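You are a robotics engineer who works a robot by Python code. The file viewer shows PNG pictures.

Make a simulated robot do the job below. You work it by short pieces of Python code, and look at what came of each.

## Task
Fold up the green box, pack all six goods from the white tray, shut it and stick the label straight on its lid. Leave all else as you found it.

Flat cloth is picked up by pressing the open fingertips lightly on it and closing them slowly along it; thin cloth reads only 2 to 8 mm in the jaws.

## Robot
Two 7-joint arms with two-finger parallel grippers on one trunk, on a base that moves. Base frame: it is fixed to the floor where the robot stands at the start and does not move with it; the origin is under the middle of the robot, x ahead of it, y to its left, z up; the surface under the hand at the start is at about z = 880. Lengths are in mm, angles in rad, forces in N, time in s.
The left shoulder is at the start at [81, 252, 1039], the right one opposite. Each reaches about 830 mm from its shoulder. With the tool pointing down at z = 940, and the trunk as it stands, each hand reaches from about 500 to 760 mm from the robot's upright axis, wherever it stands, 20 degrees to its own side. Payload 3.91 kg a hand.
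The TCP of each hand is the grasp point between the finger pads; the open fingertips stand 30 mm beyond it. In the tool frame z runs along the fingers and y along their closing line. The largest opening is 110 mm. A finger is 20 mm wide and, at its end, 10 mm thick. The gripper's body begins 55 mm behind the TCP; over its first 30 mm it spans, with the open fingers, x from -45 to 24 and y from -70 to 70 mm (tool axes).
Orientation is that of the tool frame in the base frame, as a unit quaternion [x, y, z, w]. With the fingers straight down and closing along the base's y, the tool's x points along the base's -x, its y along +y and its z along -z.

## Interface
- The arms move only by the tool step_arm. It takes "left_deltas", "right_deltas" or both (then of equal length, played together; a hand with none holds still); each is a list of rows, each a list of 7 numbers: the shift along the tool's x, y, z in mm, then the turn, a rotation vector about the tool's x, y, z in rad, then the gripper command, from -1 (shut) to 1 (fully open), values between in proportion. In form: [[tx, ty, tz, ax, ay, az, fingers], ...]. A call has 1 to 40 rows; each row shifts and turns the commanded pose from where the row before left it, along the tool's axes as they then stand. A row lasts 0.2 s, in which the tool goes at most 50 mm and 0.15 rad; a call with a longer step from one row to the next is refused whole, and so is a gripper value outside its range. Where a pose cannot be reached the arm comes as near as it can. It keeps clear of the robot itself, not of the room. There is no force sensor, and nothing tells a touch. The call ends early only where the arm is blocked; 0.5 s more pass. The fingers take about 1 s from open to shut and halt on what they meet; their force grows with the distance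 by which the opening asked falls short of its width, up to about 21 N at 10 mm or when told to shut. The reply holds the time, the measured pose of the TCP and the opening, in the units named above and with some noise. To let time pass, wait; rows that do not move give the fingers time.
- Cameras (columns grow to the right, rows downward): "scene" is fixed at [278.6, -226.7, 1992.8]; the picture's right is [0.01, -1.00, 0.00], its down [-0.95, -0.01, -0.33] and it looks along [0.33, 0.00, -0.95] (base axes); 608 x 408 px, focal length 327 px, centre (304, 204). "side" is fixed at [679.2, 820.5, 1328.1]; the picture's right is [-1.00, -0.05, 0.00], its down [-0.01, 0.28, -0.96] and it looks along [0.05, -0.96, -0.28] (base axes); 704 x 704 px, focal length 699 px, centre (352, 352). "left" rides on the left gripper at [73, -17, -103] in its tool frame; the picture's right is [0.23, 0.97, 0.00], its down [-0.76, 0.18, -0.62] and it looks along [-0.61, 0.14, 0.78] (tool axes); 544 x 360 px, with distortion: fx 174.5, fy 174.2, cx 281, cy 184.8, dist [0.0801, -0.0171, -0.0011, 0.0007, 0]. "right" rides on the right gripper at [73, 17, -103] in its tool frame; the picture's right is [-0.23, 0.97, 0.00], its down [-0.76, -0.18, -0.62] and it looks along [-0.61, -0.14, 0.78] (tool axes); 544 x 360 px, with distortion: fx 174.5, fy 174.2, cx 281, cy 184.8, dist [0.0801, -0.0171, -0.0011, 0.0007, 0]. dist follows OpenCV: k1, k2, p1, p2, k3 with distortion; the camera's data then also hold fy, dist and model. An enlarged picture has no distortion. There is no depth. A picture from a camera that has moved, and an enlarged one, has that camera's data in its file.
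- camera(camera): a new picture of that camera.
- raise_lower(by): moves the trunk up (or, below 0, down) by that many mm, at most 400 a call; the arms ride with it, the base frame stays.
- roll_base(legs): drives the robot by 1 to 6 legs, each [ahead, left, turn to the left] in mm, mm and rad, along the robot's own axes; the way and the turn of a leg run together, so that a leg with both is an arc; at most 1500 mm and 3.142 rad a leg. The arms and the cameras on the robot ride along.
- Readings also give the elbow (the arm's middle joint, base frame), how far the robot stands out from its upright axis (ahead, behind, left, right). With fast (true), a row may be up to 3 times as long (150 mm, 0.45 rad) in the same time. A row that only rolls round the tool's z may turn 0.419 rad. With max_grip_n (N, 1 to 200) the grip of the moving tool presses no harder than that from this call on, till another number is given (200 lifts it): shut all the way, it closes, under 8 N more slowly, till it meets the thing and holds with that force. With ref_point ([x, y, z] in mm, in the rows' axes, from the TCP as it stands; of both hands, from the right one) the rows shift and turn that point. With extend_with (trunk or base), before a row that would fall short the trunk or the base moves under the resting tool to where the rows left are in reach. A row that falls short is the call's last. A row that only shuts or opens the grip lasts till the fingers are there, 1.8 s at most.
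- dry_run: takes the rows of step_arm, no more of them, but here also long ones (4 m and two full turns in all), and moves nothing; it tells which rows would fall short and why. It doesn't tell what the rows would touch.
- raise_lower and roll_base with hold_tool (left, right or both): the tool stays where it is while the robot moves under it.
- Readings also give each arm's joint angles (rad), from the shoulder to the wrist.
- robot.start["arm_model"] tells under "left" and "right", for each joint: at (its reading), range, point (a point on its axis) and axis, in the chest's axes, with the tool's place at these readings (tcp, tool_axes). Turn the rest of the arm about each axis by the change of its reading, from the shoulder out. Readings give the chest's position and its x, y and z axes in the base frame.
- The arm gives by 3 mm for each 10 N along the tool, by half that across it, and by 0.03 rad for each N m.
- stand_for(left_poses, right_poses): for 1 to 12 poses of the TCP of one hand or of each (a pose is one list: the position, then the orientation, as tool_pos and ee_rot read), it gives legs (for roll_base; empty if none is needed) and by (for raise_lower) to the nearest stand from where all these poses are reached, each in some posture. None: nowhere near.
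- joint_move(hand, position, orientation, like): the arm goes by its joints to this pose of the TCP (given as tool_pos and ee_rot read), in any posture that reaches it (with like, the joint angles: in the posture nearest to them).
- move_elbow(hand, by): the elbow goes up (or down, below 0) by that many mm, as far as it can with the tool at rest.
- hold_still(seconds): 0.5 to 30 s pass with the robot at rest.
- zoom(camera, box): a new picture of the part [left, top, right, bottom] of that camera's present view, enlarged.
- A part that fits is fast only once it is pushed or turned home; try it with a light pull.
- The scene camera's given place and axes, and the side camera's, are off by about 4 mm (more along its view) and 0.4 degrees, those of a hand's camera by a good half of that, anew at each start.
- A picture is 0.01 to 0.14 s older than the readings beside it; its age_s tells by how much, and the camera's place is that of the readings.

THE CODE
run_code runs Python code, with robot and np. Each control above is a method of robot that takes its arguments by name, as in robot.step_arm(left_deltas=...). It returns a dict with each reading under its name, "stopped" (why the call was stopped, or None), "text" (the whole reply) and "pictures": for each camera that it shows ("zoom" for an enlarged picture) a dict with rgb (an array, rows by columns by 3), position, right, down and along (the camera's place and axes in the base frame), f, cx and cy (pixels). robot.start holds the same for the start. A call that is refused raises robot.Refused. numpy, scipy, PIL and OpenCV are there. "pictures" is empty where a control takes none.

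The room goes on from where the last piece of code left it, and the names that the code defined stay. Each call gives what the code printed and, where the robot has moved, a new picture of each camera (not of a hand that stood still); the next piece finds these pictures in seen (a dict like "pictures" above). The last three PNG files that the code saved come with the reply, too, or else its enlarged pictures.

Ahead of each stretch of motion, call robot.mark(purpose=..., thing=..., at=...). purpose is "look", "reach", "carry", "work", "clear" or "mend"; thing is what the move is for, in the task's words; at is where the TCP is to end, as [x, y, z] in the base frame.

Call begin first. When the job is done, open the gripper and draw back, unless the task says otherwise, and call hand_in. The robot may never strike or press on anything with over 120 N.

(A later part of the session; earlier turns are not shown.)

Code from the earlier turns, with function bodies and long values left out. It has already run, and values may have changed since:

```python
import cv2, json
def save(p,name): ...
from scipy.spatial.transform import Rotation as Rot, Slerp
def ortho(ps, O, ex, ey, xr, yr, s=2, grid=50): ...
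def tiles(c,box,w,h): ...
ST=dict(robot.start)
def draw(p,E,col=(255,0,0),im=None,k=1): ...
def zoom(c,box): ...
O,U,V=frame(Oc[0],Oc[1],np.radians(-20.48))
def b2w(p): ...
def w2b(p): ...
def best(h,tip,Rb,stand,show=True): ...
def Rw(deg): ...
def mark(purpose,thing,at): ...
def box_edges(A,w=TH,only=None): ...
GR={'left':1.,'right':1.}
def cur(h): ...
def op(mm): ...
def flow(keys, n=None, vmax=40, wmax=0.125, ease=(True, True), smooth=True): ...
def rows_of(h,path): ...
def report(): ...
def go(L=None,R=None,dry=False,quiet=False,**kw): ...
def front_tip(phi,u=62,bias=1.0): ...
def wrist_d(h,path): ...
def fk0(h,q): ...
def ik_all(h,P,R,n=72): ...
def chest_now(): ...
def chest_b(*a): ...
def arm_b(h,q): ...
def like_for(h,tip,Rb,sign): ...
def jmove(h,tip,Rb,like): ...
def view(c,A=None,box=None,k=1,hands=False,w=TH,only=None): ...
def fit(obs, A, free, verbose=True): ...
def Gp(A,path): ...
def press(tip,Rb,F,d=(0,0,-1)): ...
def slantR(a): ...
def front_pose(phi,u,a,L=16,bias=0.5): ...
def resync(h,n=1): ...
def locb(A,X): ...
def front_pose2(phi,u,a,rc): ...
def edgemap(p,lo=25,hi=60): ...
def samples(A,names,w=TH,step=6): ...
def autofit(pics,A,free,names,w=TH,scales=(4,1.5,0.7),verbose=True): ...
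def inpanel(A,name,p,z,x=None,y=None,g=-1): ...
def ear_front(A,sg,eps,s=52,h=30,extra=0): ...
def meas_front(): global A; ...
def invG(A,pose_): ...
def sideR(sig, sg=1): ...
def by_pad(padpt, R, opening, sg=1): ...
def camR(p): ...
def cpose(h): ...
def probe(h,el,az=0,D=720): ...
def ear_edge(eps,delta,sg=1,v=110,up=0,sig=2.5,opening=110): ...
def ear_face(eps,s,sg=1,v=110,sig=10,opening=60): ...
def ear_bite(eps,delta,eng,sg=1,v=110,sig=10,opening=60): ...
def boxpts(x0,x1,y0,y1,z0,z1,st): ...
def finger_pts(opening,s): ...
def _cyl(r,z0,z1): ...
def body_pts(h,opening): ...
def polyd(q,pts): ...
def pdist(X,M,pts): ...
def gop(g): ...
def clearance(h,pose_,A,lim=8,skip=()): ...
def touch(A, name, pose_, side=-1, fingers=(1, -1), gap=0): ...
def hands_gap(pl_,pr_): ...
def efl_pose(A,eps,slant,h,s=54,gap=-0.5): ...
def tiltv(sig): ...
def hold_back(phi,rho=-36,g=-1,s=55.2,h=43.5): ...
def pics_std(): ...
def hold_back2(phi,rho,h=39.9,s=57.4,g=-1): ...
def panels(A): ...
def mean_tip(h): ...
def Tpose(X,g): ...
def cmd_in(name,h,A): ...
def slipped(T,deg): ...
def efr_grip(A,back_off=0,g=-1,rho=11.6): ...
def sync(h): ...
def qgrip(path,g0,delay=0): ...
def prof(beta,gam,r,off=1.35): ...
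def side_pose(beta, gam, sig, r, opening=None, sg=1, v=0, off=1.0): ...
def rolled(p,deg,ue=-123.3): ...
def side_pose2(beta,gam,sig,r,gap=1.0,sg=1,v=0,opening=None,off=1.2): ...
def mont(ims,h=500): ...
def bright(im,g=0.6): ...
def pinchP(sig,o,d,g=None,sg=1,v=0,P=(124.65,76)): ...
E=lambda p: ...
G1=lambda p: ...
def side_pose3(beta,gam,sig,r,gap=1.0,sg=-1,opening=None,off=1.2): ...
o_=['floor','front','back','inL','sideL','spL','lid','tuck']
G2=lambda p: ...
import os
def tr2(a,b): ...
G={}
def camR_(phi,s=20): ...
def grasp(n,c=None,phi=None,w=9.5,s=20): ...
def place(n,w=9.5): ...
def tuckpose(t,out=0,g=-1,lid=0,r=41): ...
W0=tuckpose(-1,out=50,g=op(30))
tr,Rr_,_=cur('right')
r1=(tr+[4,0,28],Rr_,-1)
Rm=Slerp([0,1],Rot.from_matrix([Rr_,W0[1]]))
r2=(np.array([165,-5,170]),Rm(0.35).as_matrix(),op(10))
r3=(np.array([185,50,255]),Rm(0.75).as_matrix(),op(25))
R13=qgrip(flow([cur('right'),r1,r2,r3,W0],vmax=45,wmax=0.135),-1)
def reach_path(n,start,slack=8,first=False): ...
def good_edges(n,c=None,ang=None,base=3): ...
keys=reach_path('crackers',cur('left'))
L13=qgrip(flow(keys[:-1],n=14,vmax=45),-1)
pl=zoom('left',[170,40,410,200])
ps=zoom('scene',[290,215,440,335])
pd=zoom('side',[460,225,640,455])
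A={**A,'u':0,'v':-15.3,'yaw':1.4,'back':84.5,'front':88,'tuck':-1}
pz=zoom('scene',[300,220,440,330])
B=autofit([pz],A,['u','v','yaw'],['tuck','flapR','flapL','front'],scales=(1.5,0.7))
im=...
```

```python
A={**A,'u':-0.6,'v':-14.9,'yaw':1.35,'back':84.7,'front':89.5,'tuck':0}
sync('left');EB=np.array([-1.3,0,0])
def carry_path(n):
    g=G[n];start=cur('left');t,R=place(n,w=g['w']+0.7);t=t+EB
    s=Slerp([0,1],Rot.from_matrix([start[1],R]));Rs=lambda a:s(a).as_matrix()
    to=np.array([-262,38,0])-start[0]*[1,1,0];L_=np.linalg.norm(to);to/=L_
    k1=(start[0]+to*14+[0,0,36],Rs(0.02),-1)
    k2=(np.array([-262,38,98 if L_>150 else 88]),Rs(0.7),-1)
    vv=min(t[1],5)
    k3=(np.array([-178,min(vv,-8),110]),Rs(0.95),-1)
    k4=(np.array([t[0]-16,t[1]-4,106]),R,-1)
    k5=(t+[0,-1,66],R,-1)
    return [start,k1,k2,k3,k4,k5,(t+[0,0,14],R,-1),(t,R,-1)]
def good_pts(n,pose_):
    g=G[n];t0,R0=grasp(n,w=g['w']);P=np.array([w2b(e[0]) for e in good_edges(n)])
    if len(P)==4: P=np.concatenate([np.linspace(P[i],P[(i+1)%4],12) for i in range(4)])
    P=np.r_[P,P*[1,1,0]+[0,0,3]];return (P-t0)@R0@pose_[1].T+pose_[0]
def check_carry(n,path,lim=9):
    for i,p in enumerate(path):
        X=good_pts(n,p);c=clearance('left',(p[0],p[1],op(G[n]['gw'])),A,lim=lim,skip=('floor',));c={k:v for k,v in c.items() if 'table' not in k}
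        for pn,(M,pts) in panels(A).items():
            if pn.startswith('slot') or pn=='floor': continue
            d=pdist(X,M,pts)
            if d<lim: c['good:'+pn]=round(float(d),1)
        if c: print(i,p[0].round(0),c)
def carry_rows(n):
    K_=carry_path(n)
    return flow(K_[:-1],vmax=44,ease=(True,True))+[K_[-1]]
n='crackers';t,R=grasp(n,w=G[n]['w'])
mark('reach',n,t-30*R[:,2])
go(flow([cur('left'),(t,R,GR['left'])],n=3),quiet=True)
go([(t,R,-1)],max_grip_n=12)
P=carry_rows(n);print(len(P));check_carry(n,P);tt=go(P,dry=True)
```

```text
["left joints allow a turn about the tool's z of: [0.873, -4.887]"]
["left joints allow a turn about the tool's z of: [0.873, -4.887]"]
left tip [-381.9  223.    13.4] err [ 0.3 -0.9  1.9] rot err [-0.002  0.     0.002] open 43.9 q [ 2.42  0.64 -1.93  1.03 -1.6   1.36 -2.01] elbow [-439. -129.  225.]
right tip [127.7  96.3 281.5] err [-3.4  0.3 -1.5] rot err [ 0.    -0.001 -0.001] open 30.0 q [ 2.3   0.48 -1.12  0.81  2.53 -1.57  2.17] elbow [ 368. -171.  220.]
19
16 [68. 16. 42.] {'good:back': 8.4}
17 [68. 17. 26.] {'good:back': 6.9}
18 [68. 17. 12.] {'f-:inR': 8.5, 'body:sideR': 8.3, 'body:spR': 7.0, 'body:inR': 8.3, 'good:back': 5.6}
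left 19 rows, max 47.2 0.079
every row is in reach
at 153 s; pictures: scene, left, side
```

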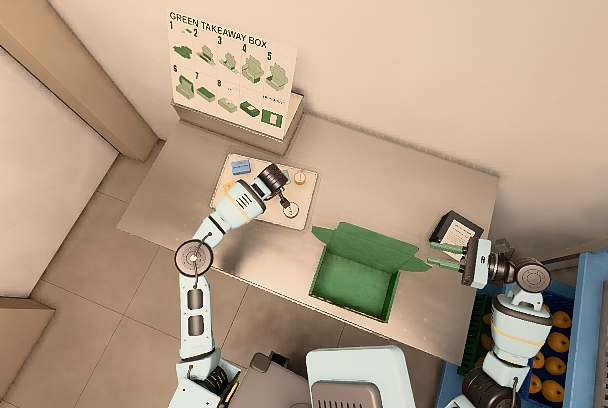

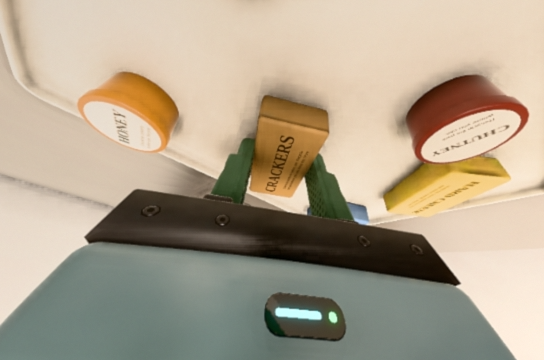

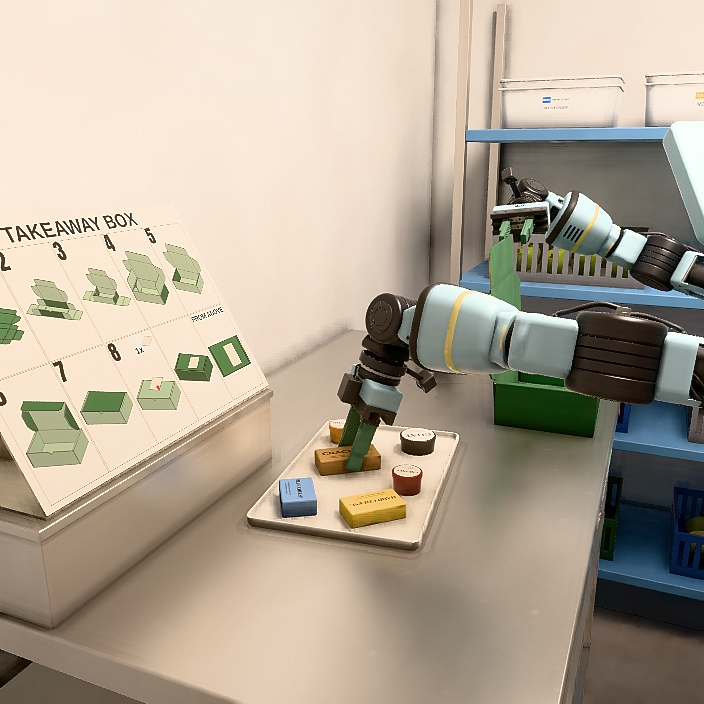

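```python
def carry_and_set(n):
    g=G[n];w0=g['w'];g['w']=float(mean_tip('left')[0][2])-0.4;P=carry_rows(n);g['w']=w0
    mark('carry',n,P[-1][0]-30*P[-1][1][:,2]);go(P,quiet=True)
    print('set at',mean_tip('left')[0].round(1),'cmd',P[-1][0].round(1),'open',ST['left_opening'])
def look_in():
    pl=zoom('left',[130,10,450,220]);E_=[]
    for n in G:
        c=(Rw(A['yaw'])@np.r_[G[n]['at'],0])[:2]+[A['u'],A['v']];E_+=good_edges(n,c,G[n]['ang']-G[n]['phi']-90+A['yaw'],2.7)
    save(draw(pl,E_,k=2),'a.png');return E_
carry_and_set('crackers');E_=look_in()
```

```text
["left joints allow a turn about the tool's z of: [1.396, -4.538]"]
set at [69.  18.6 12.3] cmd [68.4 16.2 13.1] open 43.9
at 158 s; pictures: scene, left, side, a.png
```

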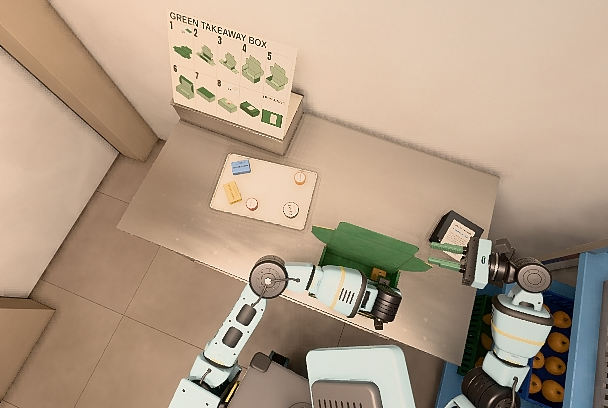

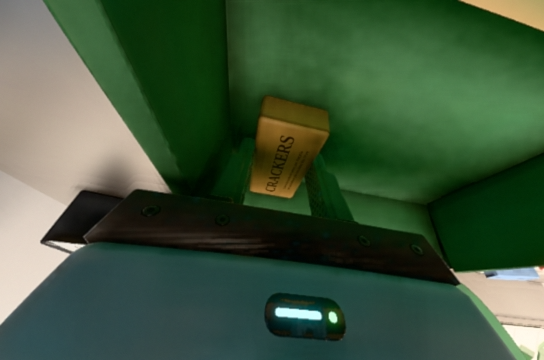

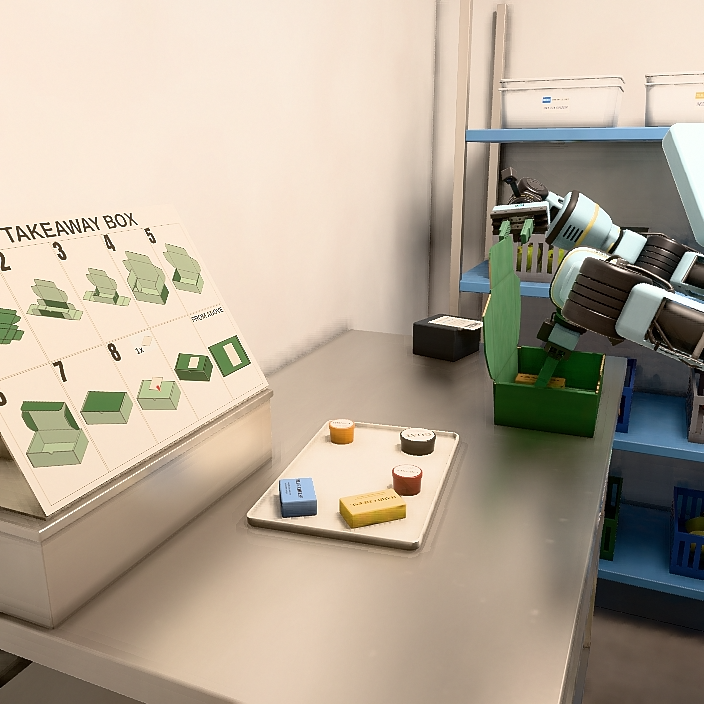

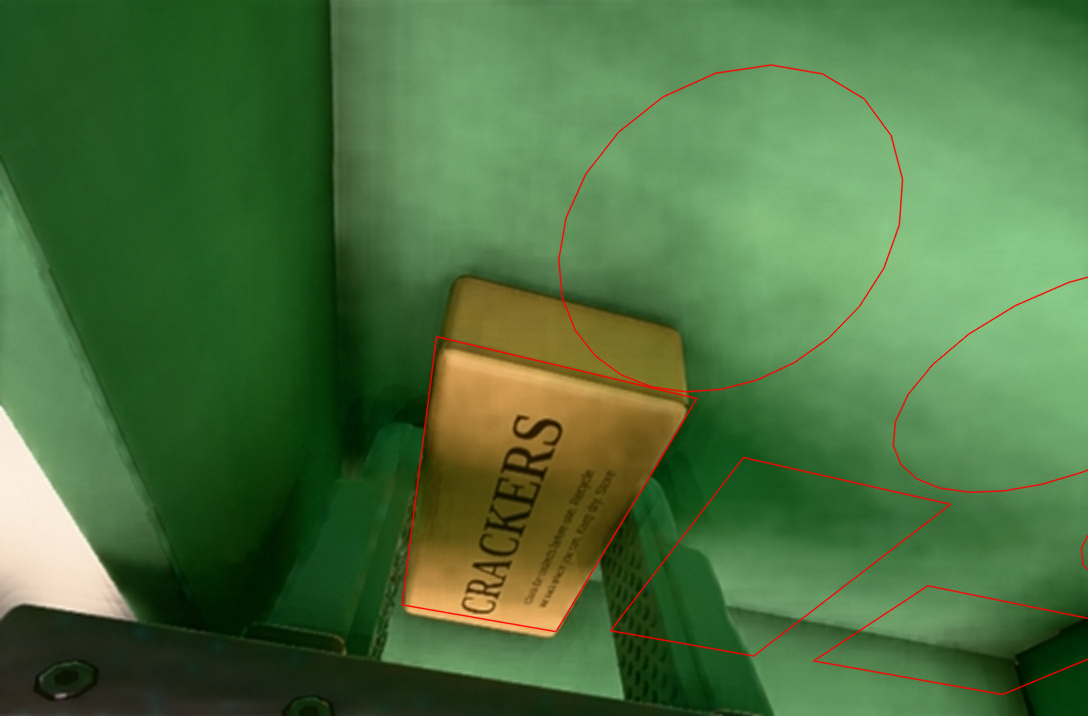

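```python
EB=np.array([-0.6,-1.5,0.5])
def reach2(n,slack=7):
    start=cur('left');g=G[n];t,R=grasp(n,w=g['w']-1.0);o=op(g['gw']+2*slack);d=np.r_[R[:2,0]/np.linalg.norm(R[:2,0]),0]
    s=Slerp([0,1],Rot.from_matrix([start[1],R]));Rs=lambda a:s(a).as_matrix();p=start[0]
    pre=t+d*20+[0,0,42]
    far=np.linalg.norm(pre[:2]-[-268,38])>120
    return [start,(p+[0,-3,36],start[1],start[2]),(np.array([p[0]-14,p[1]-8,96]),start[1],start[2]),(np.array([-180,min(-8,p[1]),108]),Rs(0.15),(start[2]+o)/2),(np.array([-268 if far else -250,38,96]),Rs(0.55 if far else 0.8),o),(pre,R,o),(t,R,o)]
def let_go(n,extra=7):
    t,R,_=cur('left');mark('clear',n,t-30*R[:,2]);go([(t,R,op(ST['left_opening']+extra))],quiet=True)
def reach_and_grip(n,slack=7):
    K_=reach2(n,slack);P=qgrip(flow(K_,vmax=44),GR['left'])
    bad=[(i,c) for i,p in enumerate(P) for c in [{k:v for k,v in clearance('left',p,A,lim=2.5,skip=('floor',)).items() if 'table' not in k}] if c]
    if bad: print('near',bad)
    assert not [b for b in bad if min(b[1].values())<0.5]
    mark('reach',n,P[-1][0]-30*P[-1][1][:,2]);go(P,quiet=True)
    e_=mean_tip('left')[0]-P[-1][0];print('err',e_.round(1),'q',np.round(ST['left_joint angles'],2))
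    pl=zoom('left',[170,40,410,200]);save(draw(pl,good_edges(n),k=2),'a.png')
    if np.abs(e_).max()<5:
        go([(P[-1][0],P[-1][1],-1)],quiet=True);print('grip',ST['left_opening'])
let_go('crackers');reach_and_grip('hard')
P=carry_rows('hard');check_carry('hard',P)
```

```text
["left joints allow a turn about the tool's z of: [1.396, -4.538]"]
["left joints allow a turn about the tool's z of: [1.047, -4.887]"]
err [ 0.2 -1.1  0.2] q [ 2.45  1.05 -1.84  1.4  -1.76  1.46 -1.94]
["left joints allow a turn about the tool's z of: [1.047, -4.887]"]
grip 44.5
at 164 s; pictures: scene, left, side, a.png
```

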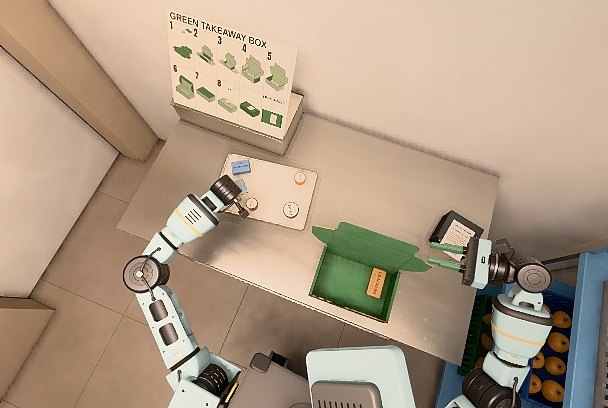

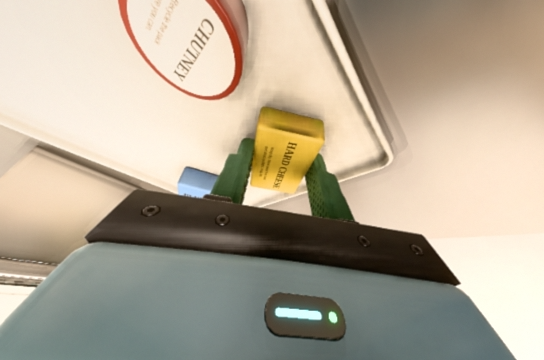

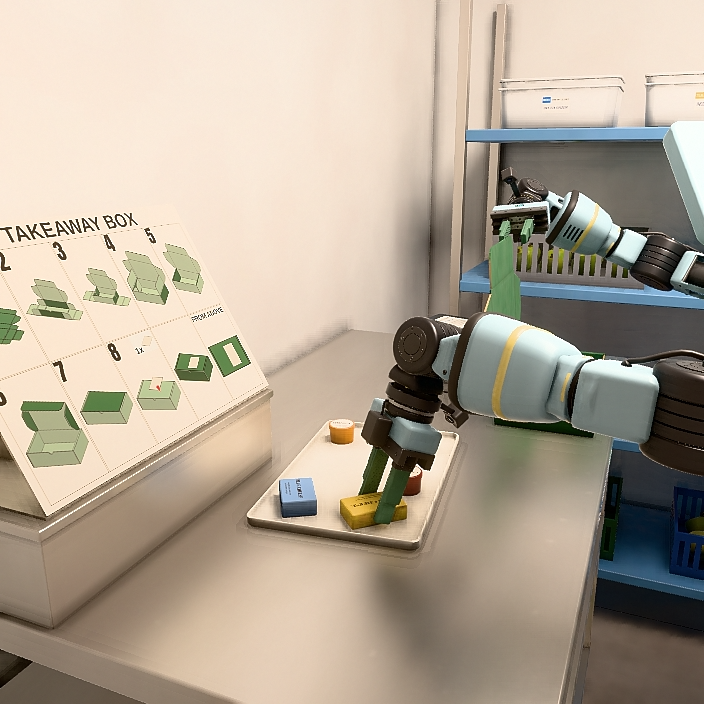

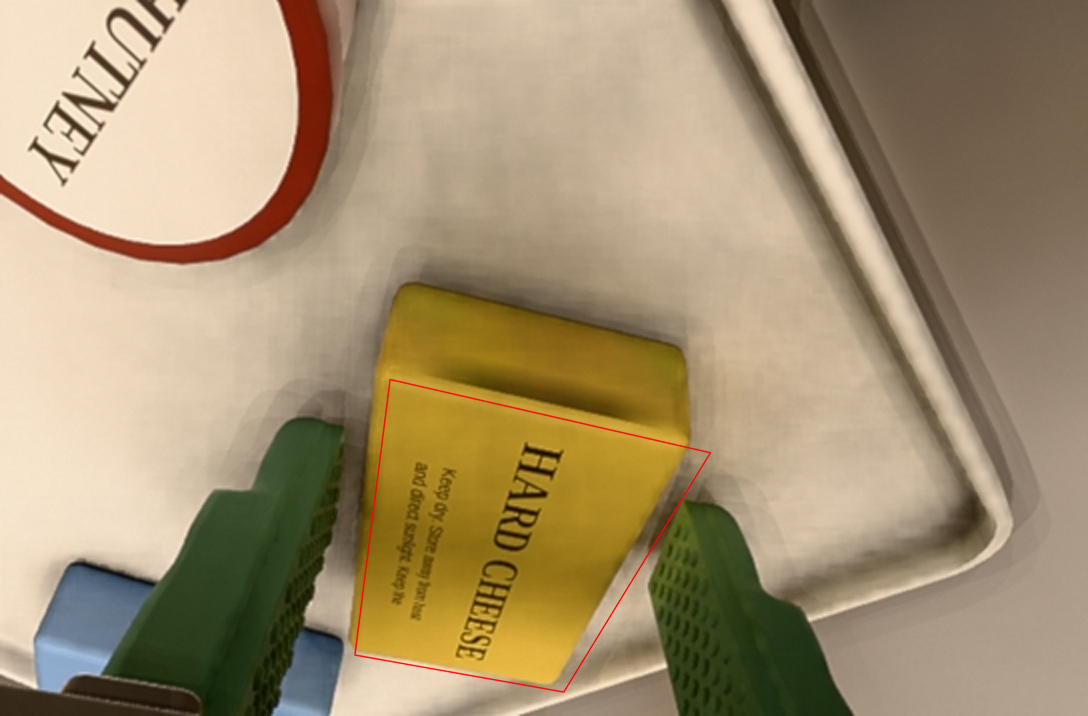

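```python
carry_and_set('hard');E_=look_in();os.replace('a.png','b.png')
assert ST['left_opening']>40
let_go('hard');reach_and_grip('blue',6)
P=carry_rows('blue');check_carry('blue',P)
```

```text
["left joints allow a turn about the tool's z of: [1.396, -4.538]"]
set at [ 8.8 18.7 11.3] cmd [ 8.2 18.6 11.6] open 44.6
["left joints allow a turn about the tool's z of: [1.396, -4.538]"]
["left joints allow a turn about the tool's z of: [0.524, -5.411]"]
err [-1.8 -1.7  1.4] q [ 2.32  0.73 -1.75  0.71 -1.65  1.33 -2.5 ]
["left joints allow a turn about the tool's z of: [0.524, -5.411]"]
grip 64.6
17 [-63.  26.  13.] {'f+:spL': 8.2, 'f+:inL': 6.9, 'body:spL': 7.5, 'body:inL': 8.8}
at 175 s; pictures: scene, left, side, b.png, a.png
```

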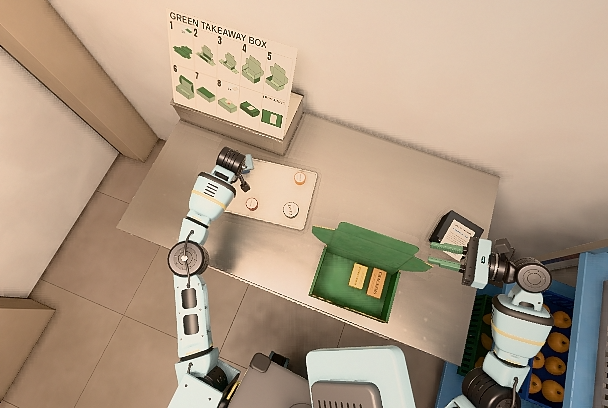

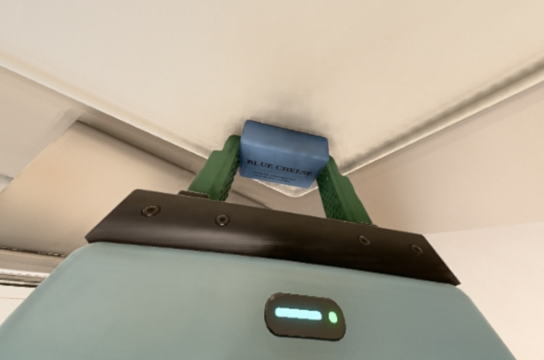

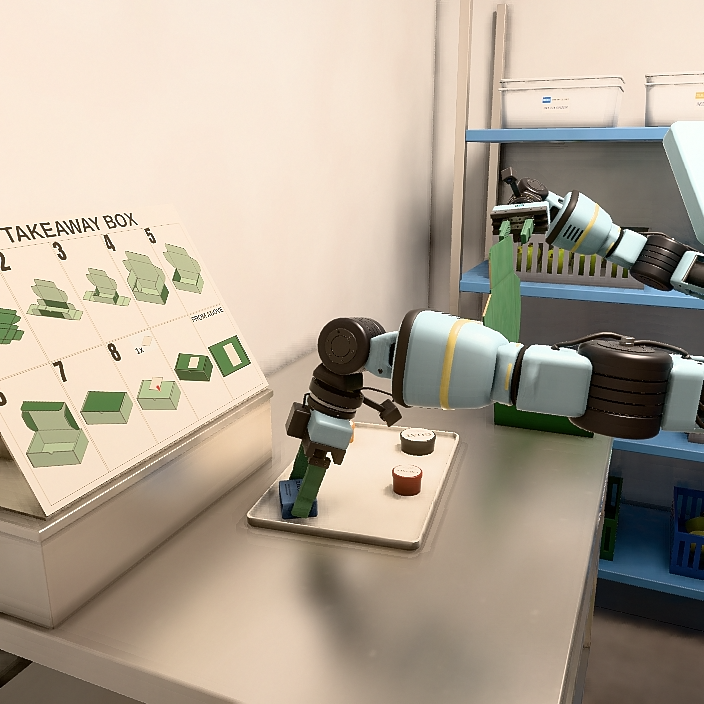

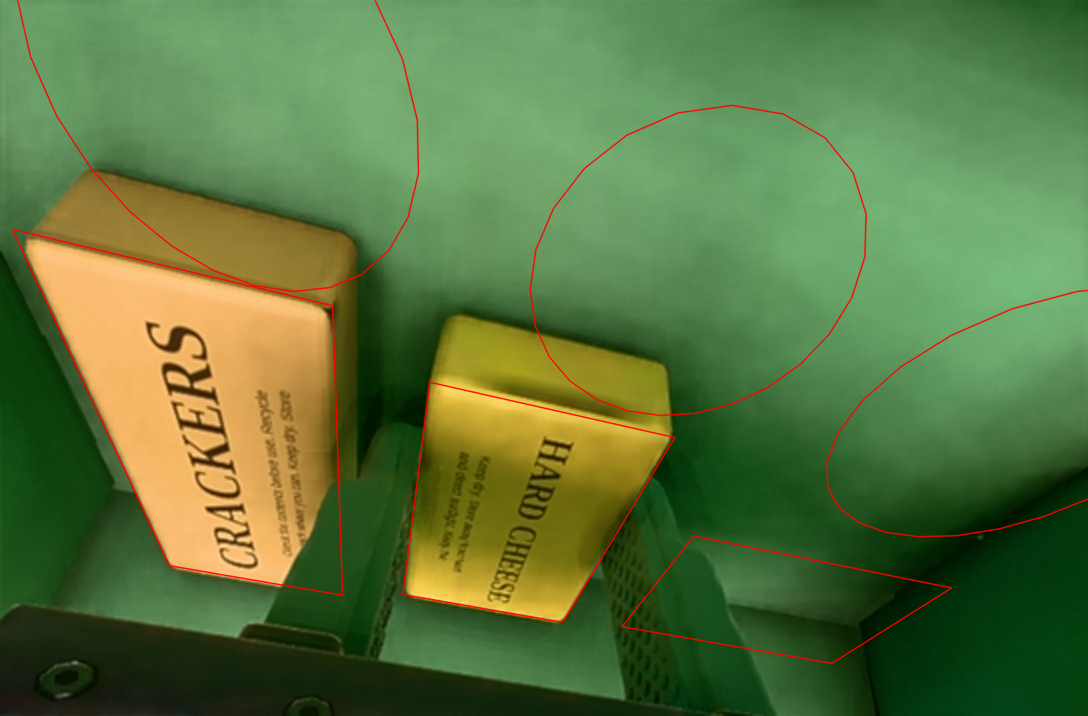

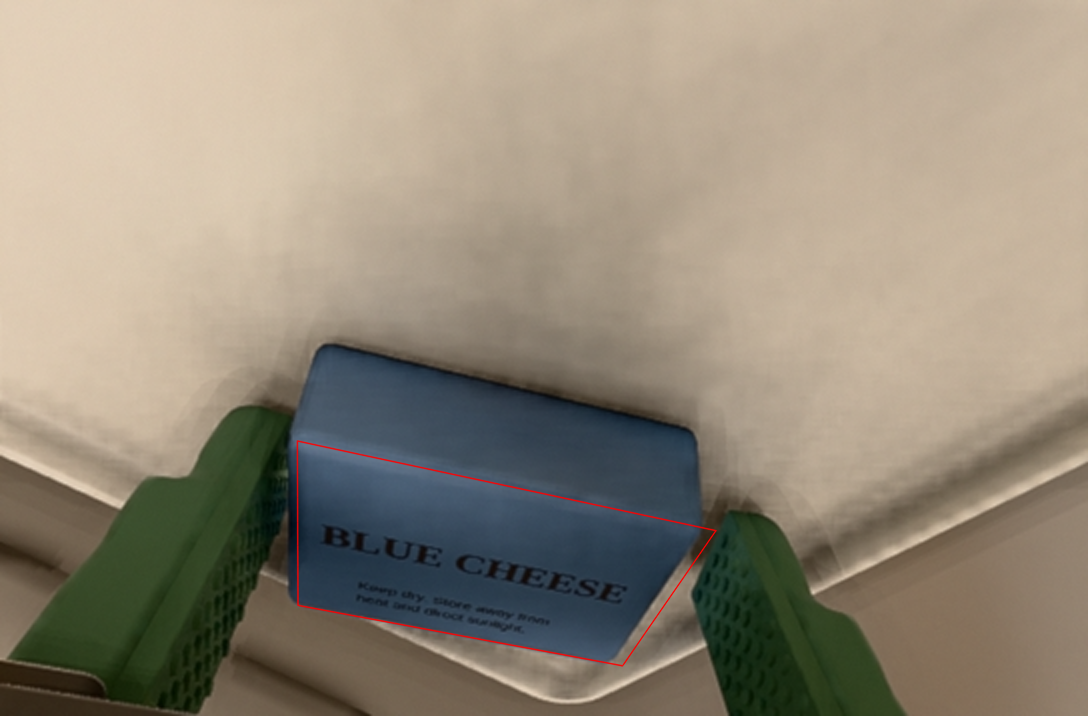

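```python
carry_and_set('blue');E_=look_in();os.replace('a.png','b.png')
assert ST['left_opening']>60
let_go('blue',6.5);reach_and_grip('honey',9)
P=carry_rows('honey');check_carry('honey',P)
```

```text
["left joints allow a turn about the tool's z of: [1.396, -4.538]"]
set at [-61.2  25.6  13.8] cmd [-62.7  25.8  12.9] open 64.6
["left joints allow a turn about the tool's z of: [1.396, -4.538]"]
Traceback (most recent call last):
  File "code104", line 3, in <module>
    let_go('blue',6.5);reach_and_grip('honey',9)
                       ~~~~~~~~~~~~~~^^^^^^^^^^^
  File "code102", line 15, in reach_and_grip
    mark('reach',n,P[-1][0]-30*P[-1][1][:,2]);go(P,quiet=True)
                                              ~~^^^^^^^^^^^^^^
  File "code15", line 56, in go
    r=upd(robot.step_arm(**args,**kw))
          ~~~~~~~~~~~~~~^^^^^^^^^^^^^
Refused: row 11 steps farther than a row can; nothing moved
at 179 s; pictures: scene, left, side, b.png
```

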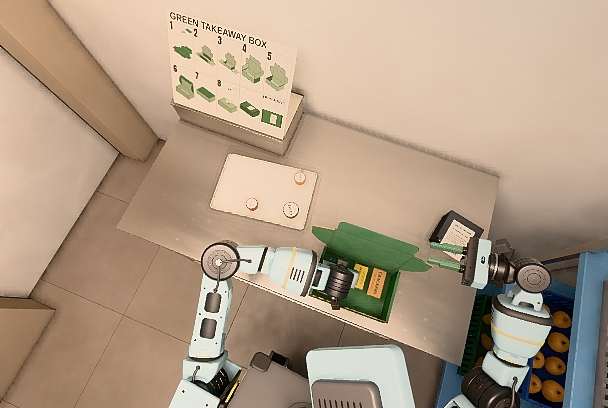

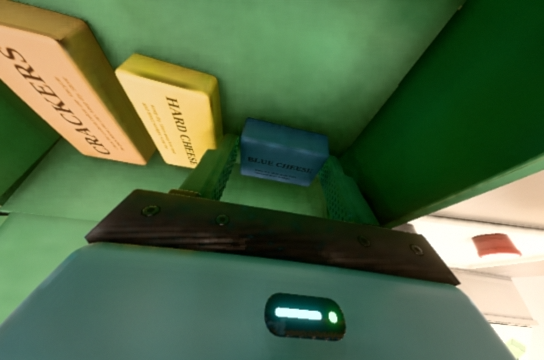

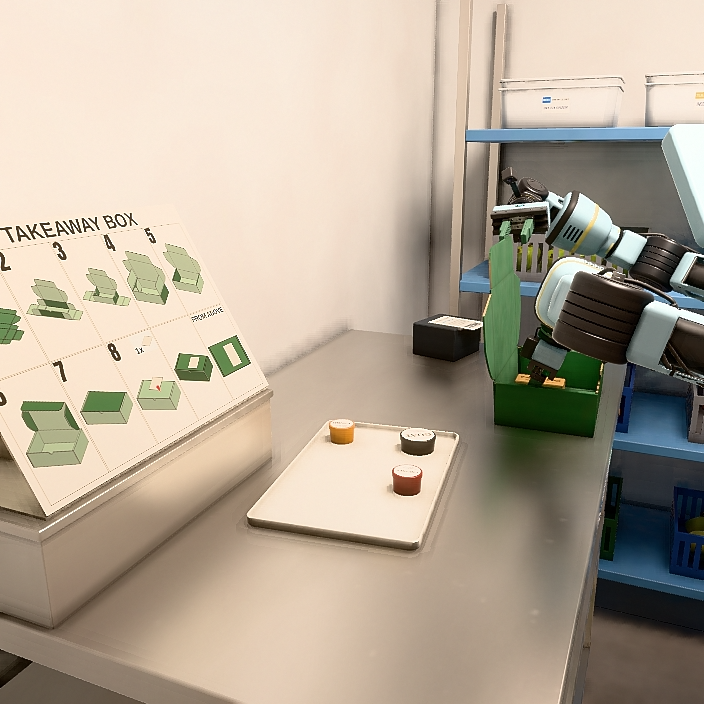

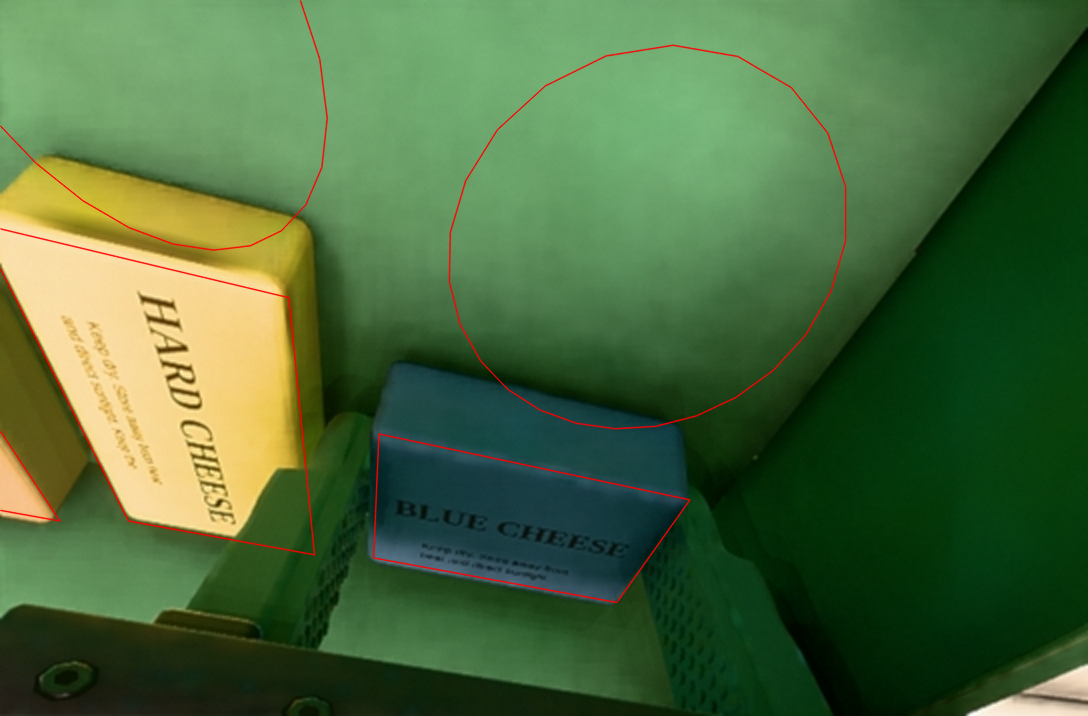

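```python
_flow=flow
def flow(keys,n=None,**kw):
    P=_flow(keys,n,**kw)
    for k in range(8):
        Q=[keys[0]]+P;T_=np.array([p[0]-30*p[1][:,2] for p in Q]);Rs=Rot.from_matrix([p[1] for p in Q])
        if np.linalg.norm(np.diff(T_,axis=0),axis=1).max()<49 and (Rs[:-1].inv()*Rs[1:]).magnitude().max()<0.147: break
        P=_flow(keys,len(P)+1,**kw)
    return P
reach_and_grip('honey',9)
P=carry_rows('honey');check_carry('honey',P)
def top_view(name='b.png',w=26):
    im=ortho(tiles('scene',[300,250,410,330],60,44),b2w([A['u'],A['v'],w]),U*np.cos(np.radians(A['yaw']))+V*np.sin(np.radians(A['yaw'])),V*np.cos(np.radians(A['yaw']))-U*np.sin(np.radians(A['yaw'])),(-140,140),(-100,100),s=4,grid=25)
    save(im,name)
top_view()
```

```text
["left joints allow a turn about the tool's z of: [0.524, -5.411]"]
err [-1.3  0.8 -0.2] q [ 2.32  0.38 -1.76  0.68 -1.6   1.34 -2.44]
["left joints allow a turn about the tool's z of: [0.524, -5.411]"]
grip 40.6
19 [ 58. -52.  14.] {'f+:front': 4.8, 'f-:front': 4.8}
at 185 s; pictures: scene, left, side, a.png, b.png
```

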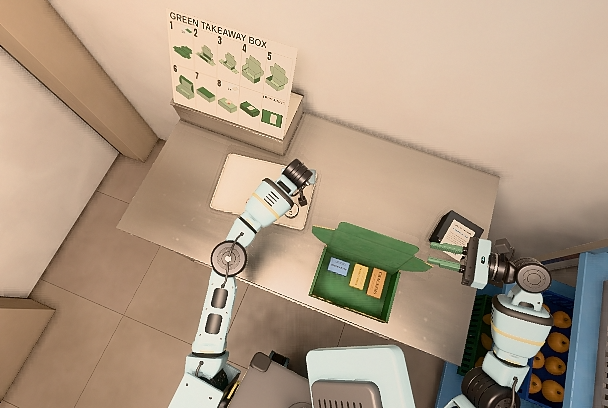

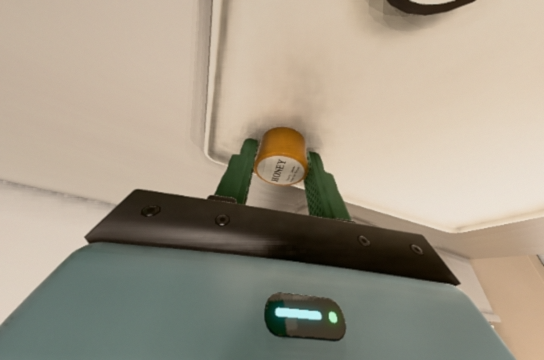

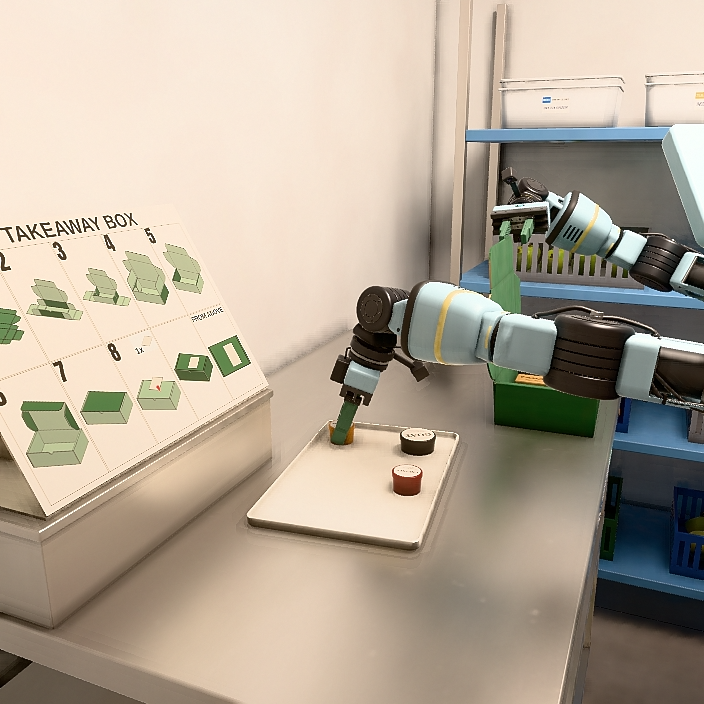

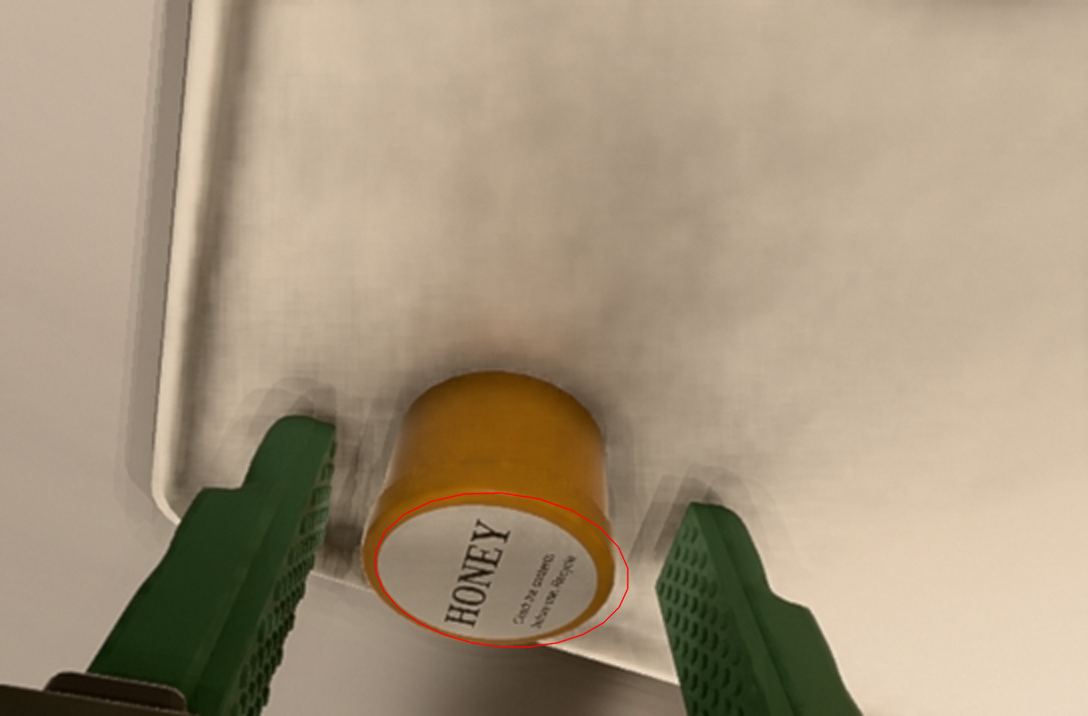

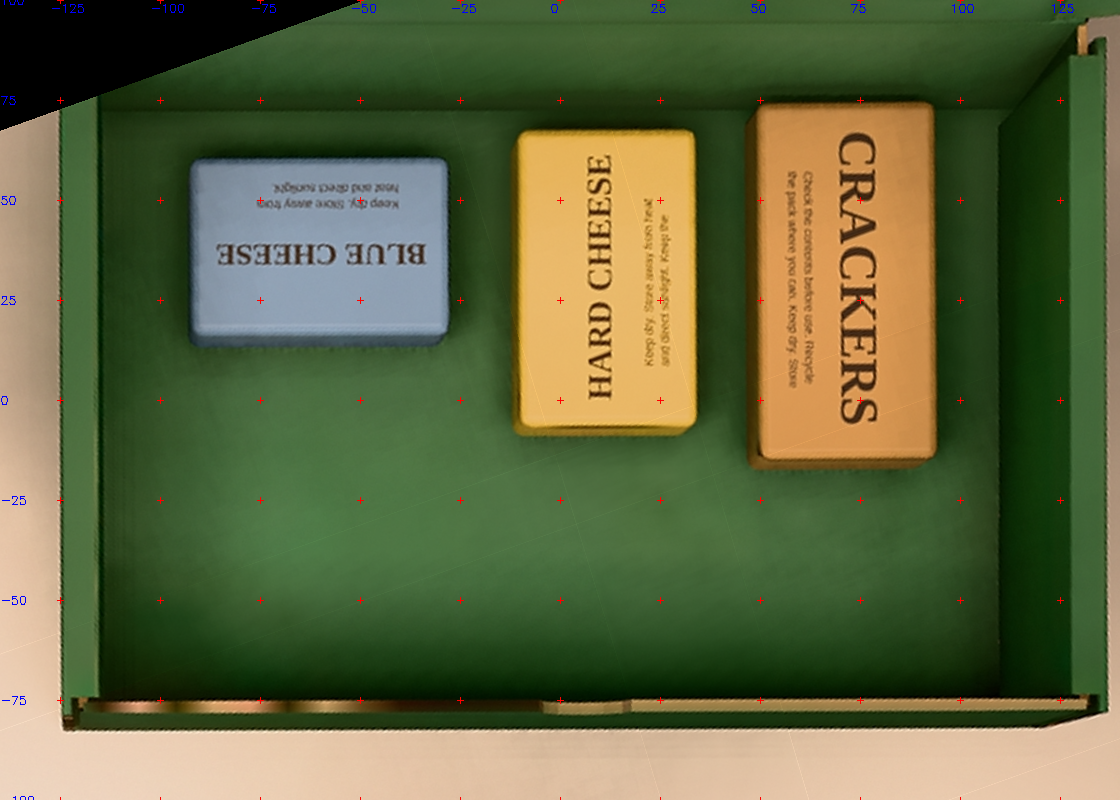

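```python
EB=np.array([-0.6,0.8,0.3])
carry_and_set('honey');E_=look_in();os.replace('a.png','b.png')
assert ST['left_opening']>36
let_go('honey',9);reach_and_grip('chutney',9)
P=carry_rows('chutney');check_carry('chutney',P);top_view('c.png',30)
```

```text
["left joints allow a turn about the tool's z of: [1.571, -4.363]"]
set at [ 58.6 -48.   12.7] cmd [ 57.6 -48.9  12.2] open 40.6
["left joints allow a turn about the tool's z of: [1.571, -4.363]"]
["left joints allow a turn about the tool's z of: [0.524, -5.236]"]
err [0.4 0.2 1.8] q [ 2.43  1.09 -1.75  1.62 -1.7   1.38 -2.34]
["left joints allow a turn about the tool's z of: [0.524, -5.236]"]
grip 40.5
at 195 s; pictures: scene, left, side, b.png, a.png, c.png
```

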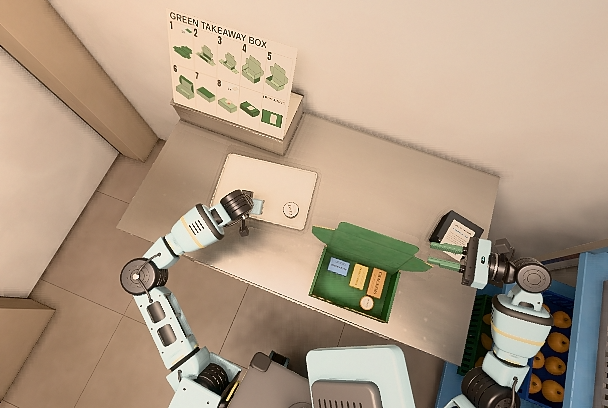

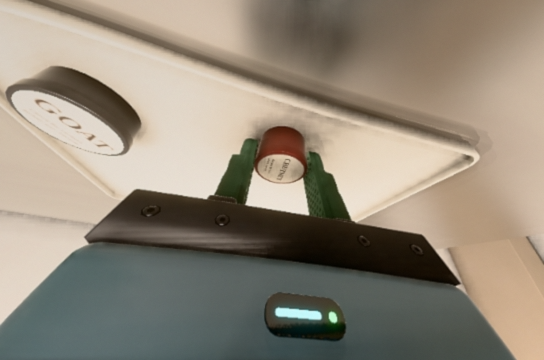

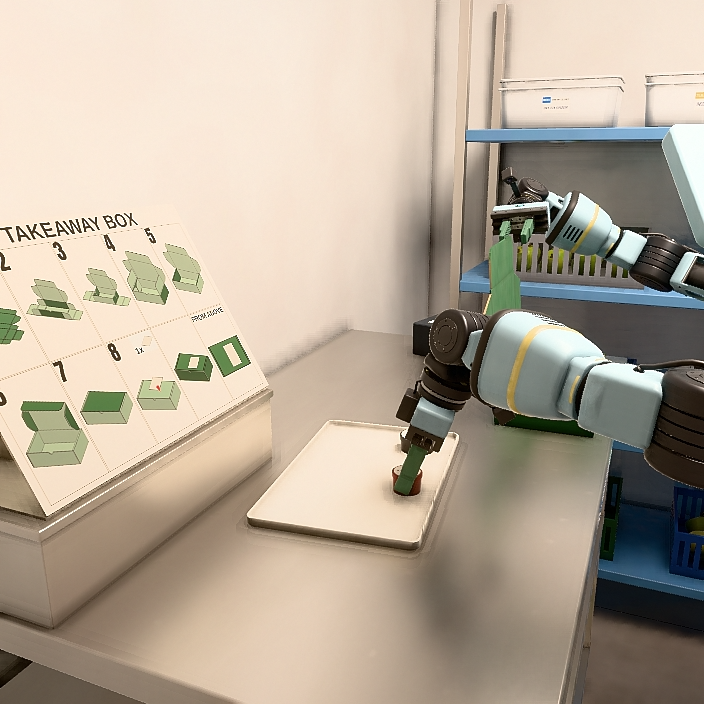

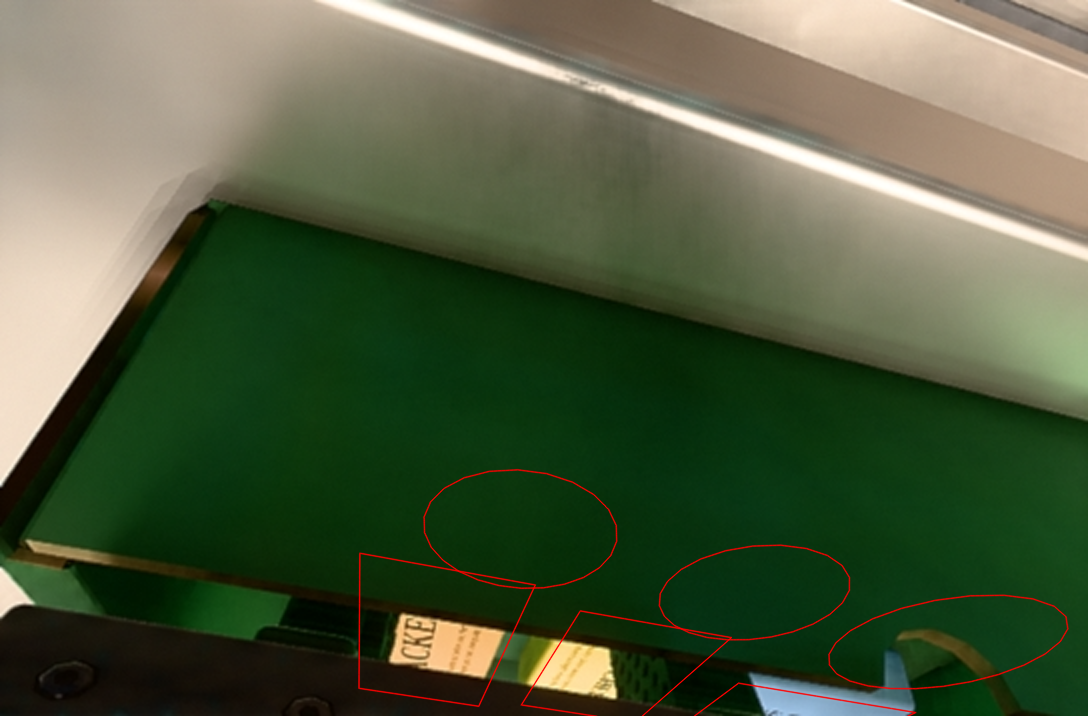

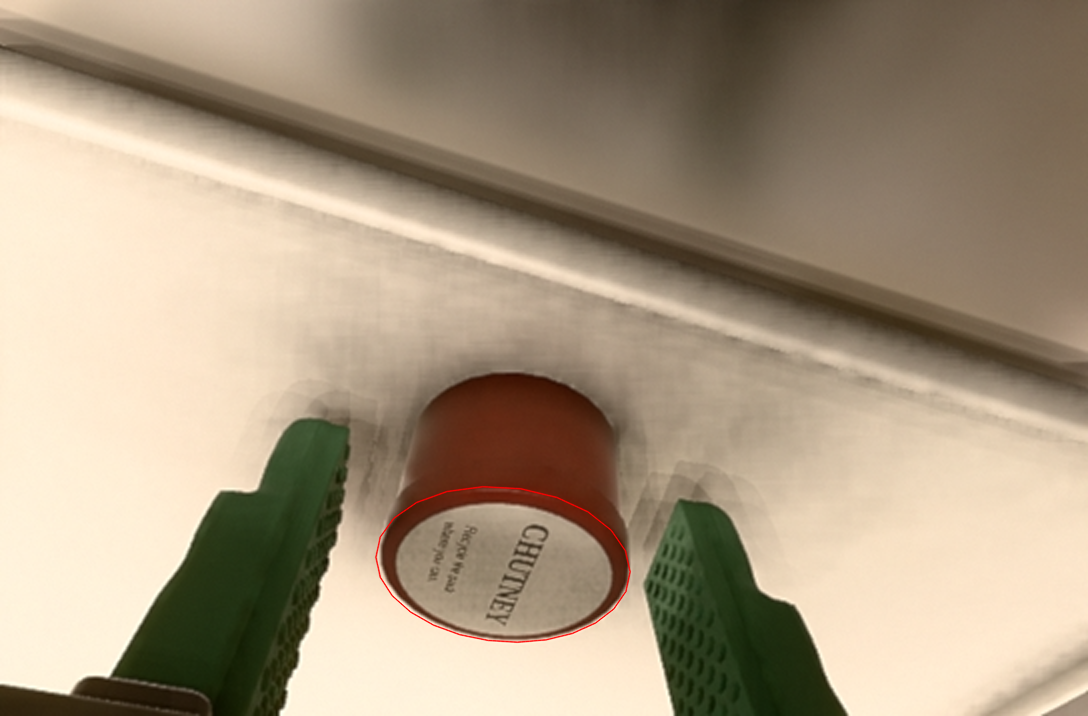

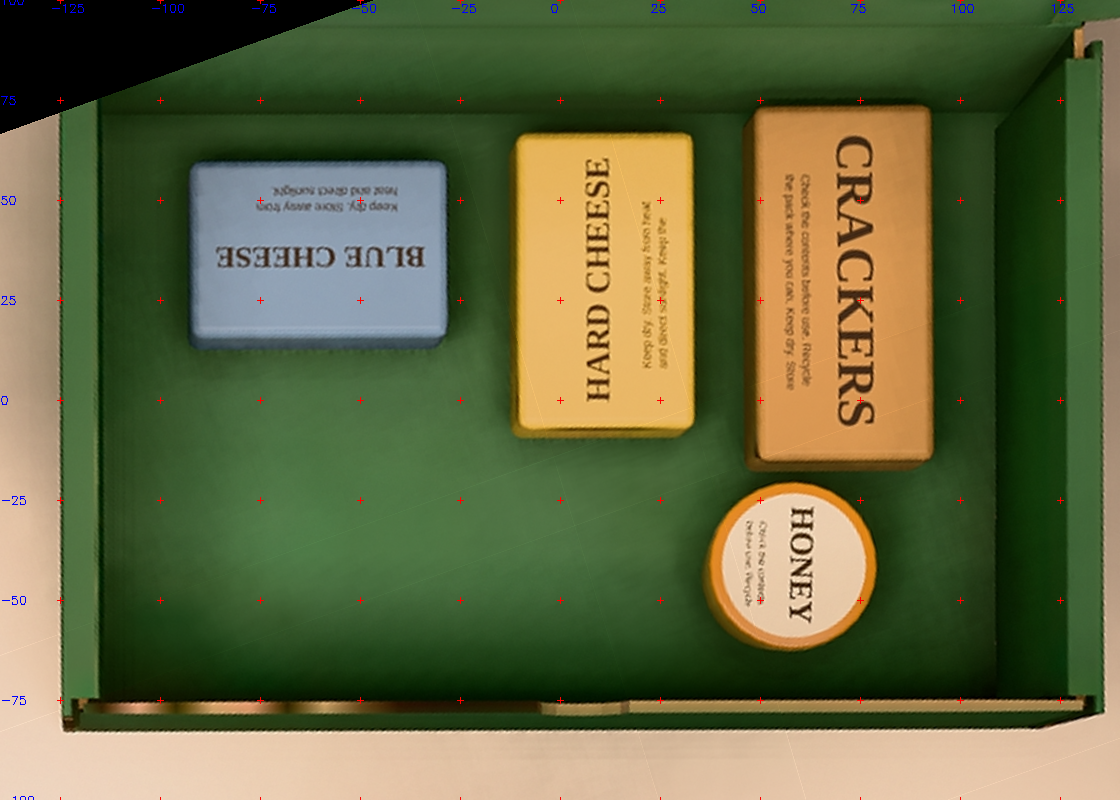

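```python
G['chutney']['at']=(-1,-34)
carry_and_set('chutney')
assert ST['left_opening']>36
let_go('chutney',8);reach_and_grip('goat',9)
P=carry_rows('goat');check_carry('goat',P);top_view('c.png',30)
for p in P: print(p[0].round(0),end=' ')
```

```text
["left joints allow a turn about the tool's z of: [1.571, -4.363]"]
set at [  0.6 -44.   14.3] cmd [ -1.5 -44.   14.1] open 40.5
["left joints allow a turn about the tool's z of: [1.571, -4.363]"]
["left joints allow a turn about the tool's z of: [0.698, -5.236]"]
err [ 0.7 -0.5 -0.1] q [ 2.37  0.81 -1.72  1.57 -1.69  1.35 -2.28]
["left joints allow a turn about the tool's z of: [0.698, -5.236]"]
grip 54.8
12 [-65. -34.  12.] {'f+:spL': 9.0, 'f+:inL': 7.7, 'body:sideL': 8.7, 'body:spL': 7.3, 'body:inL': 8.6}
[-280.  147.   27.] [-278.  132.   52.] [-273.   94.   71.] [-265.   49.   84.] [-248.   14.   96.] [-214.  -19.  106.] [-175.  -34.  110.] [-129.  -37.  109.] [-86. -38. 107.] [-65. -35.  74.] [-65. -34.  43.] [-65. -34.  26.] [-65. -34.  12.]
at 204 s; pictures: scene, left, side, a.png, c.png
```

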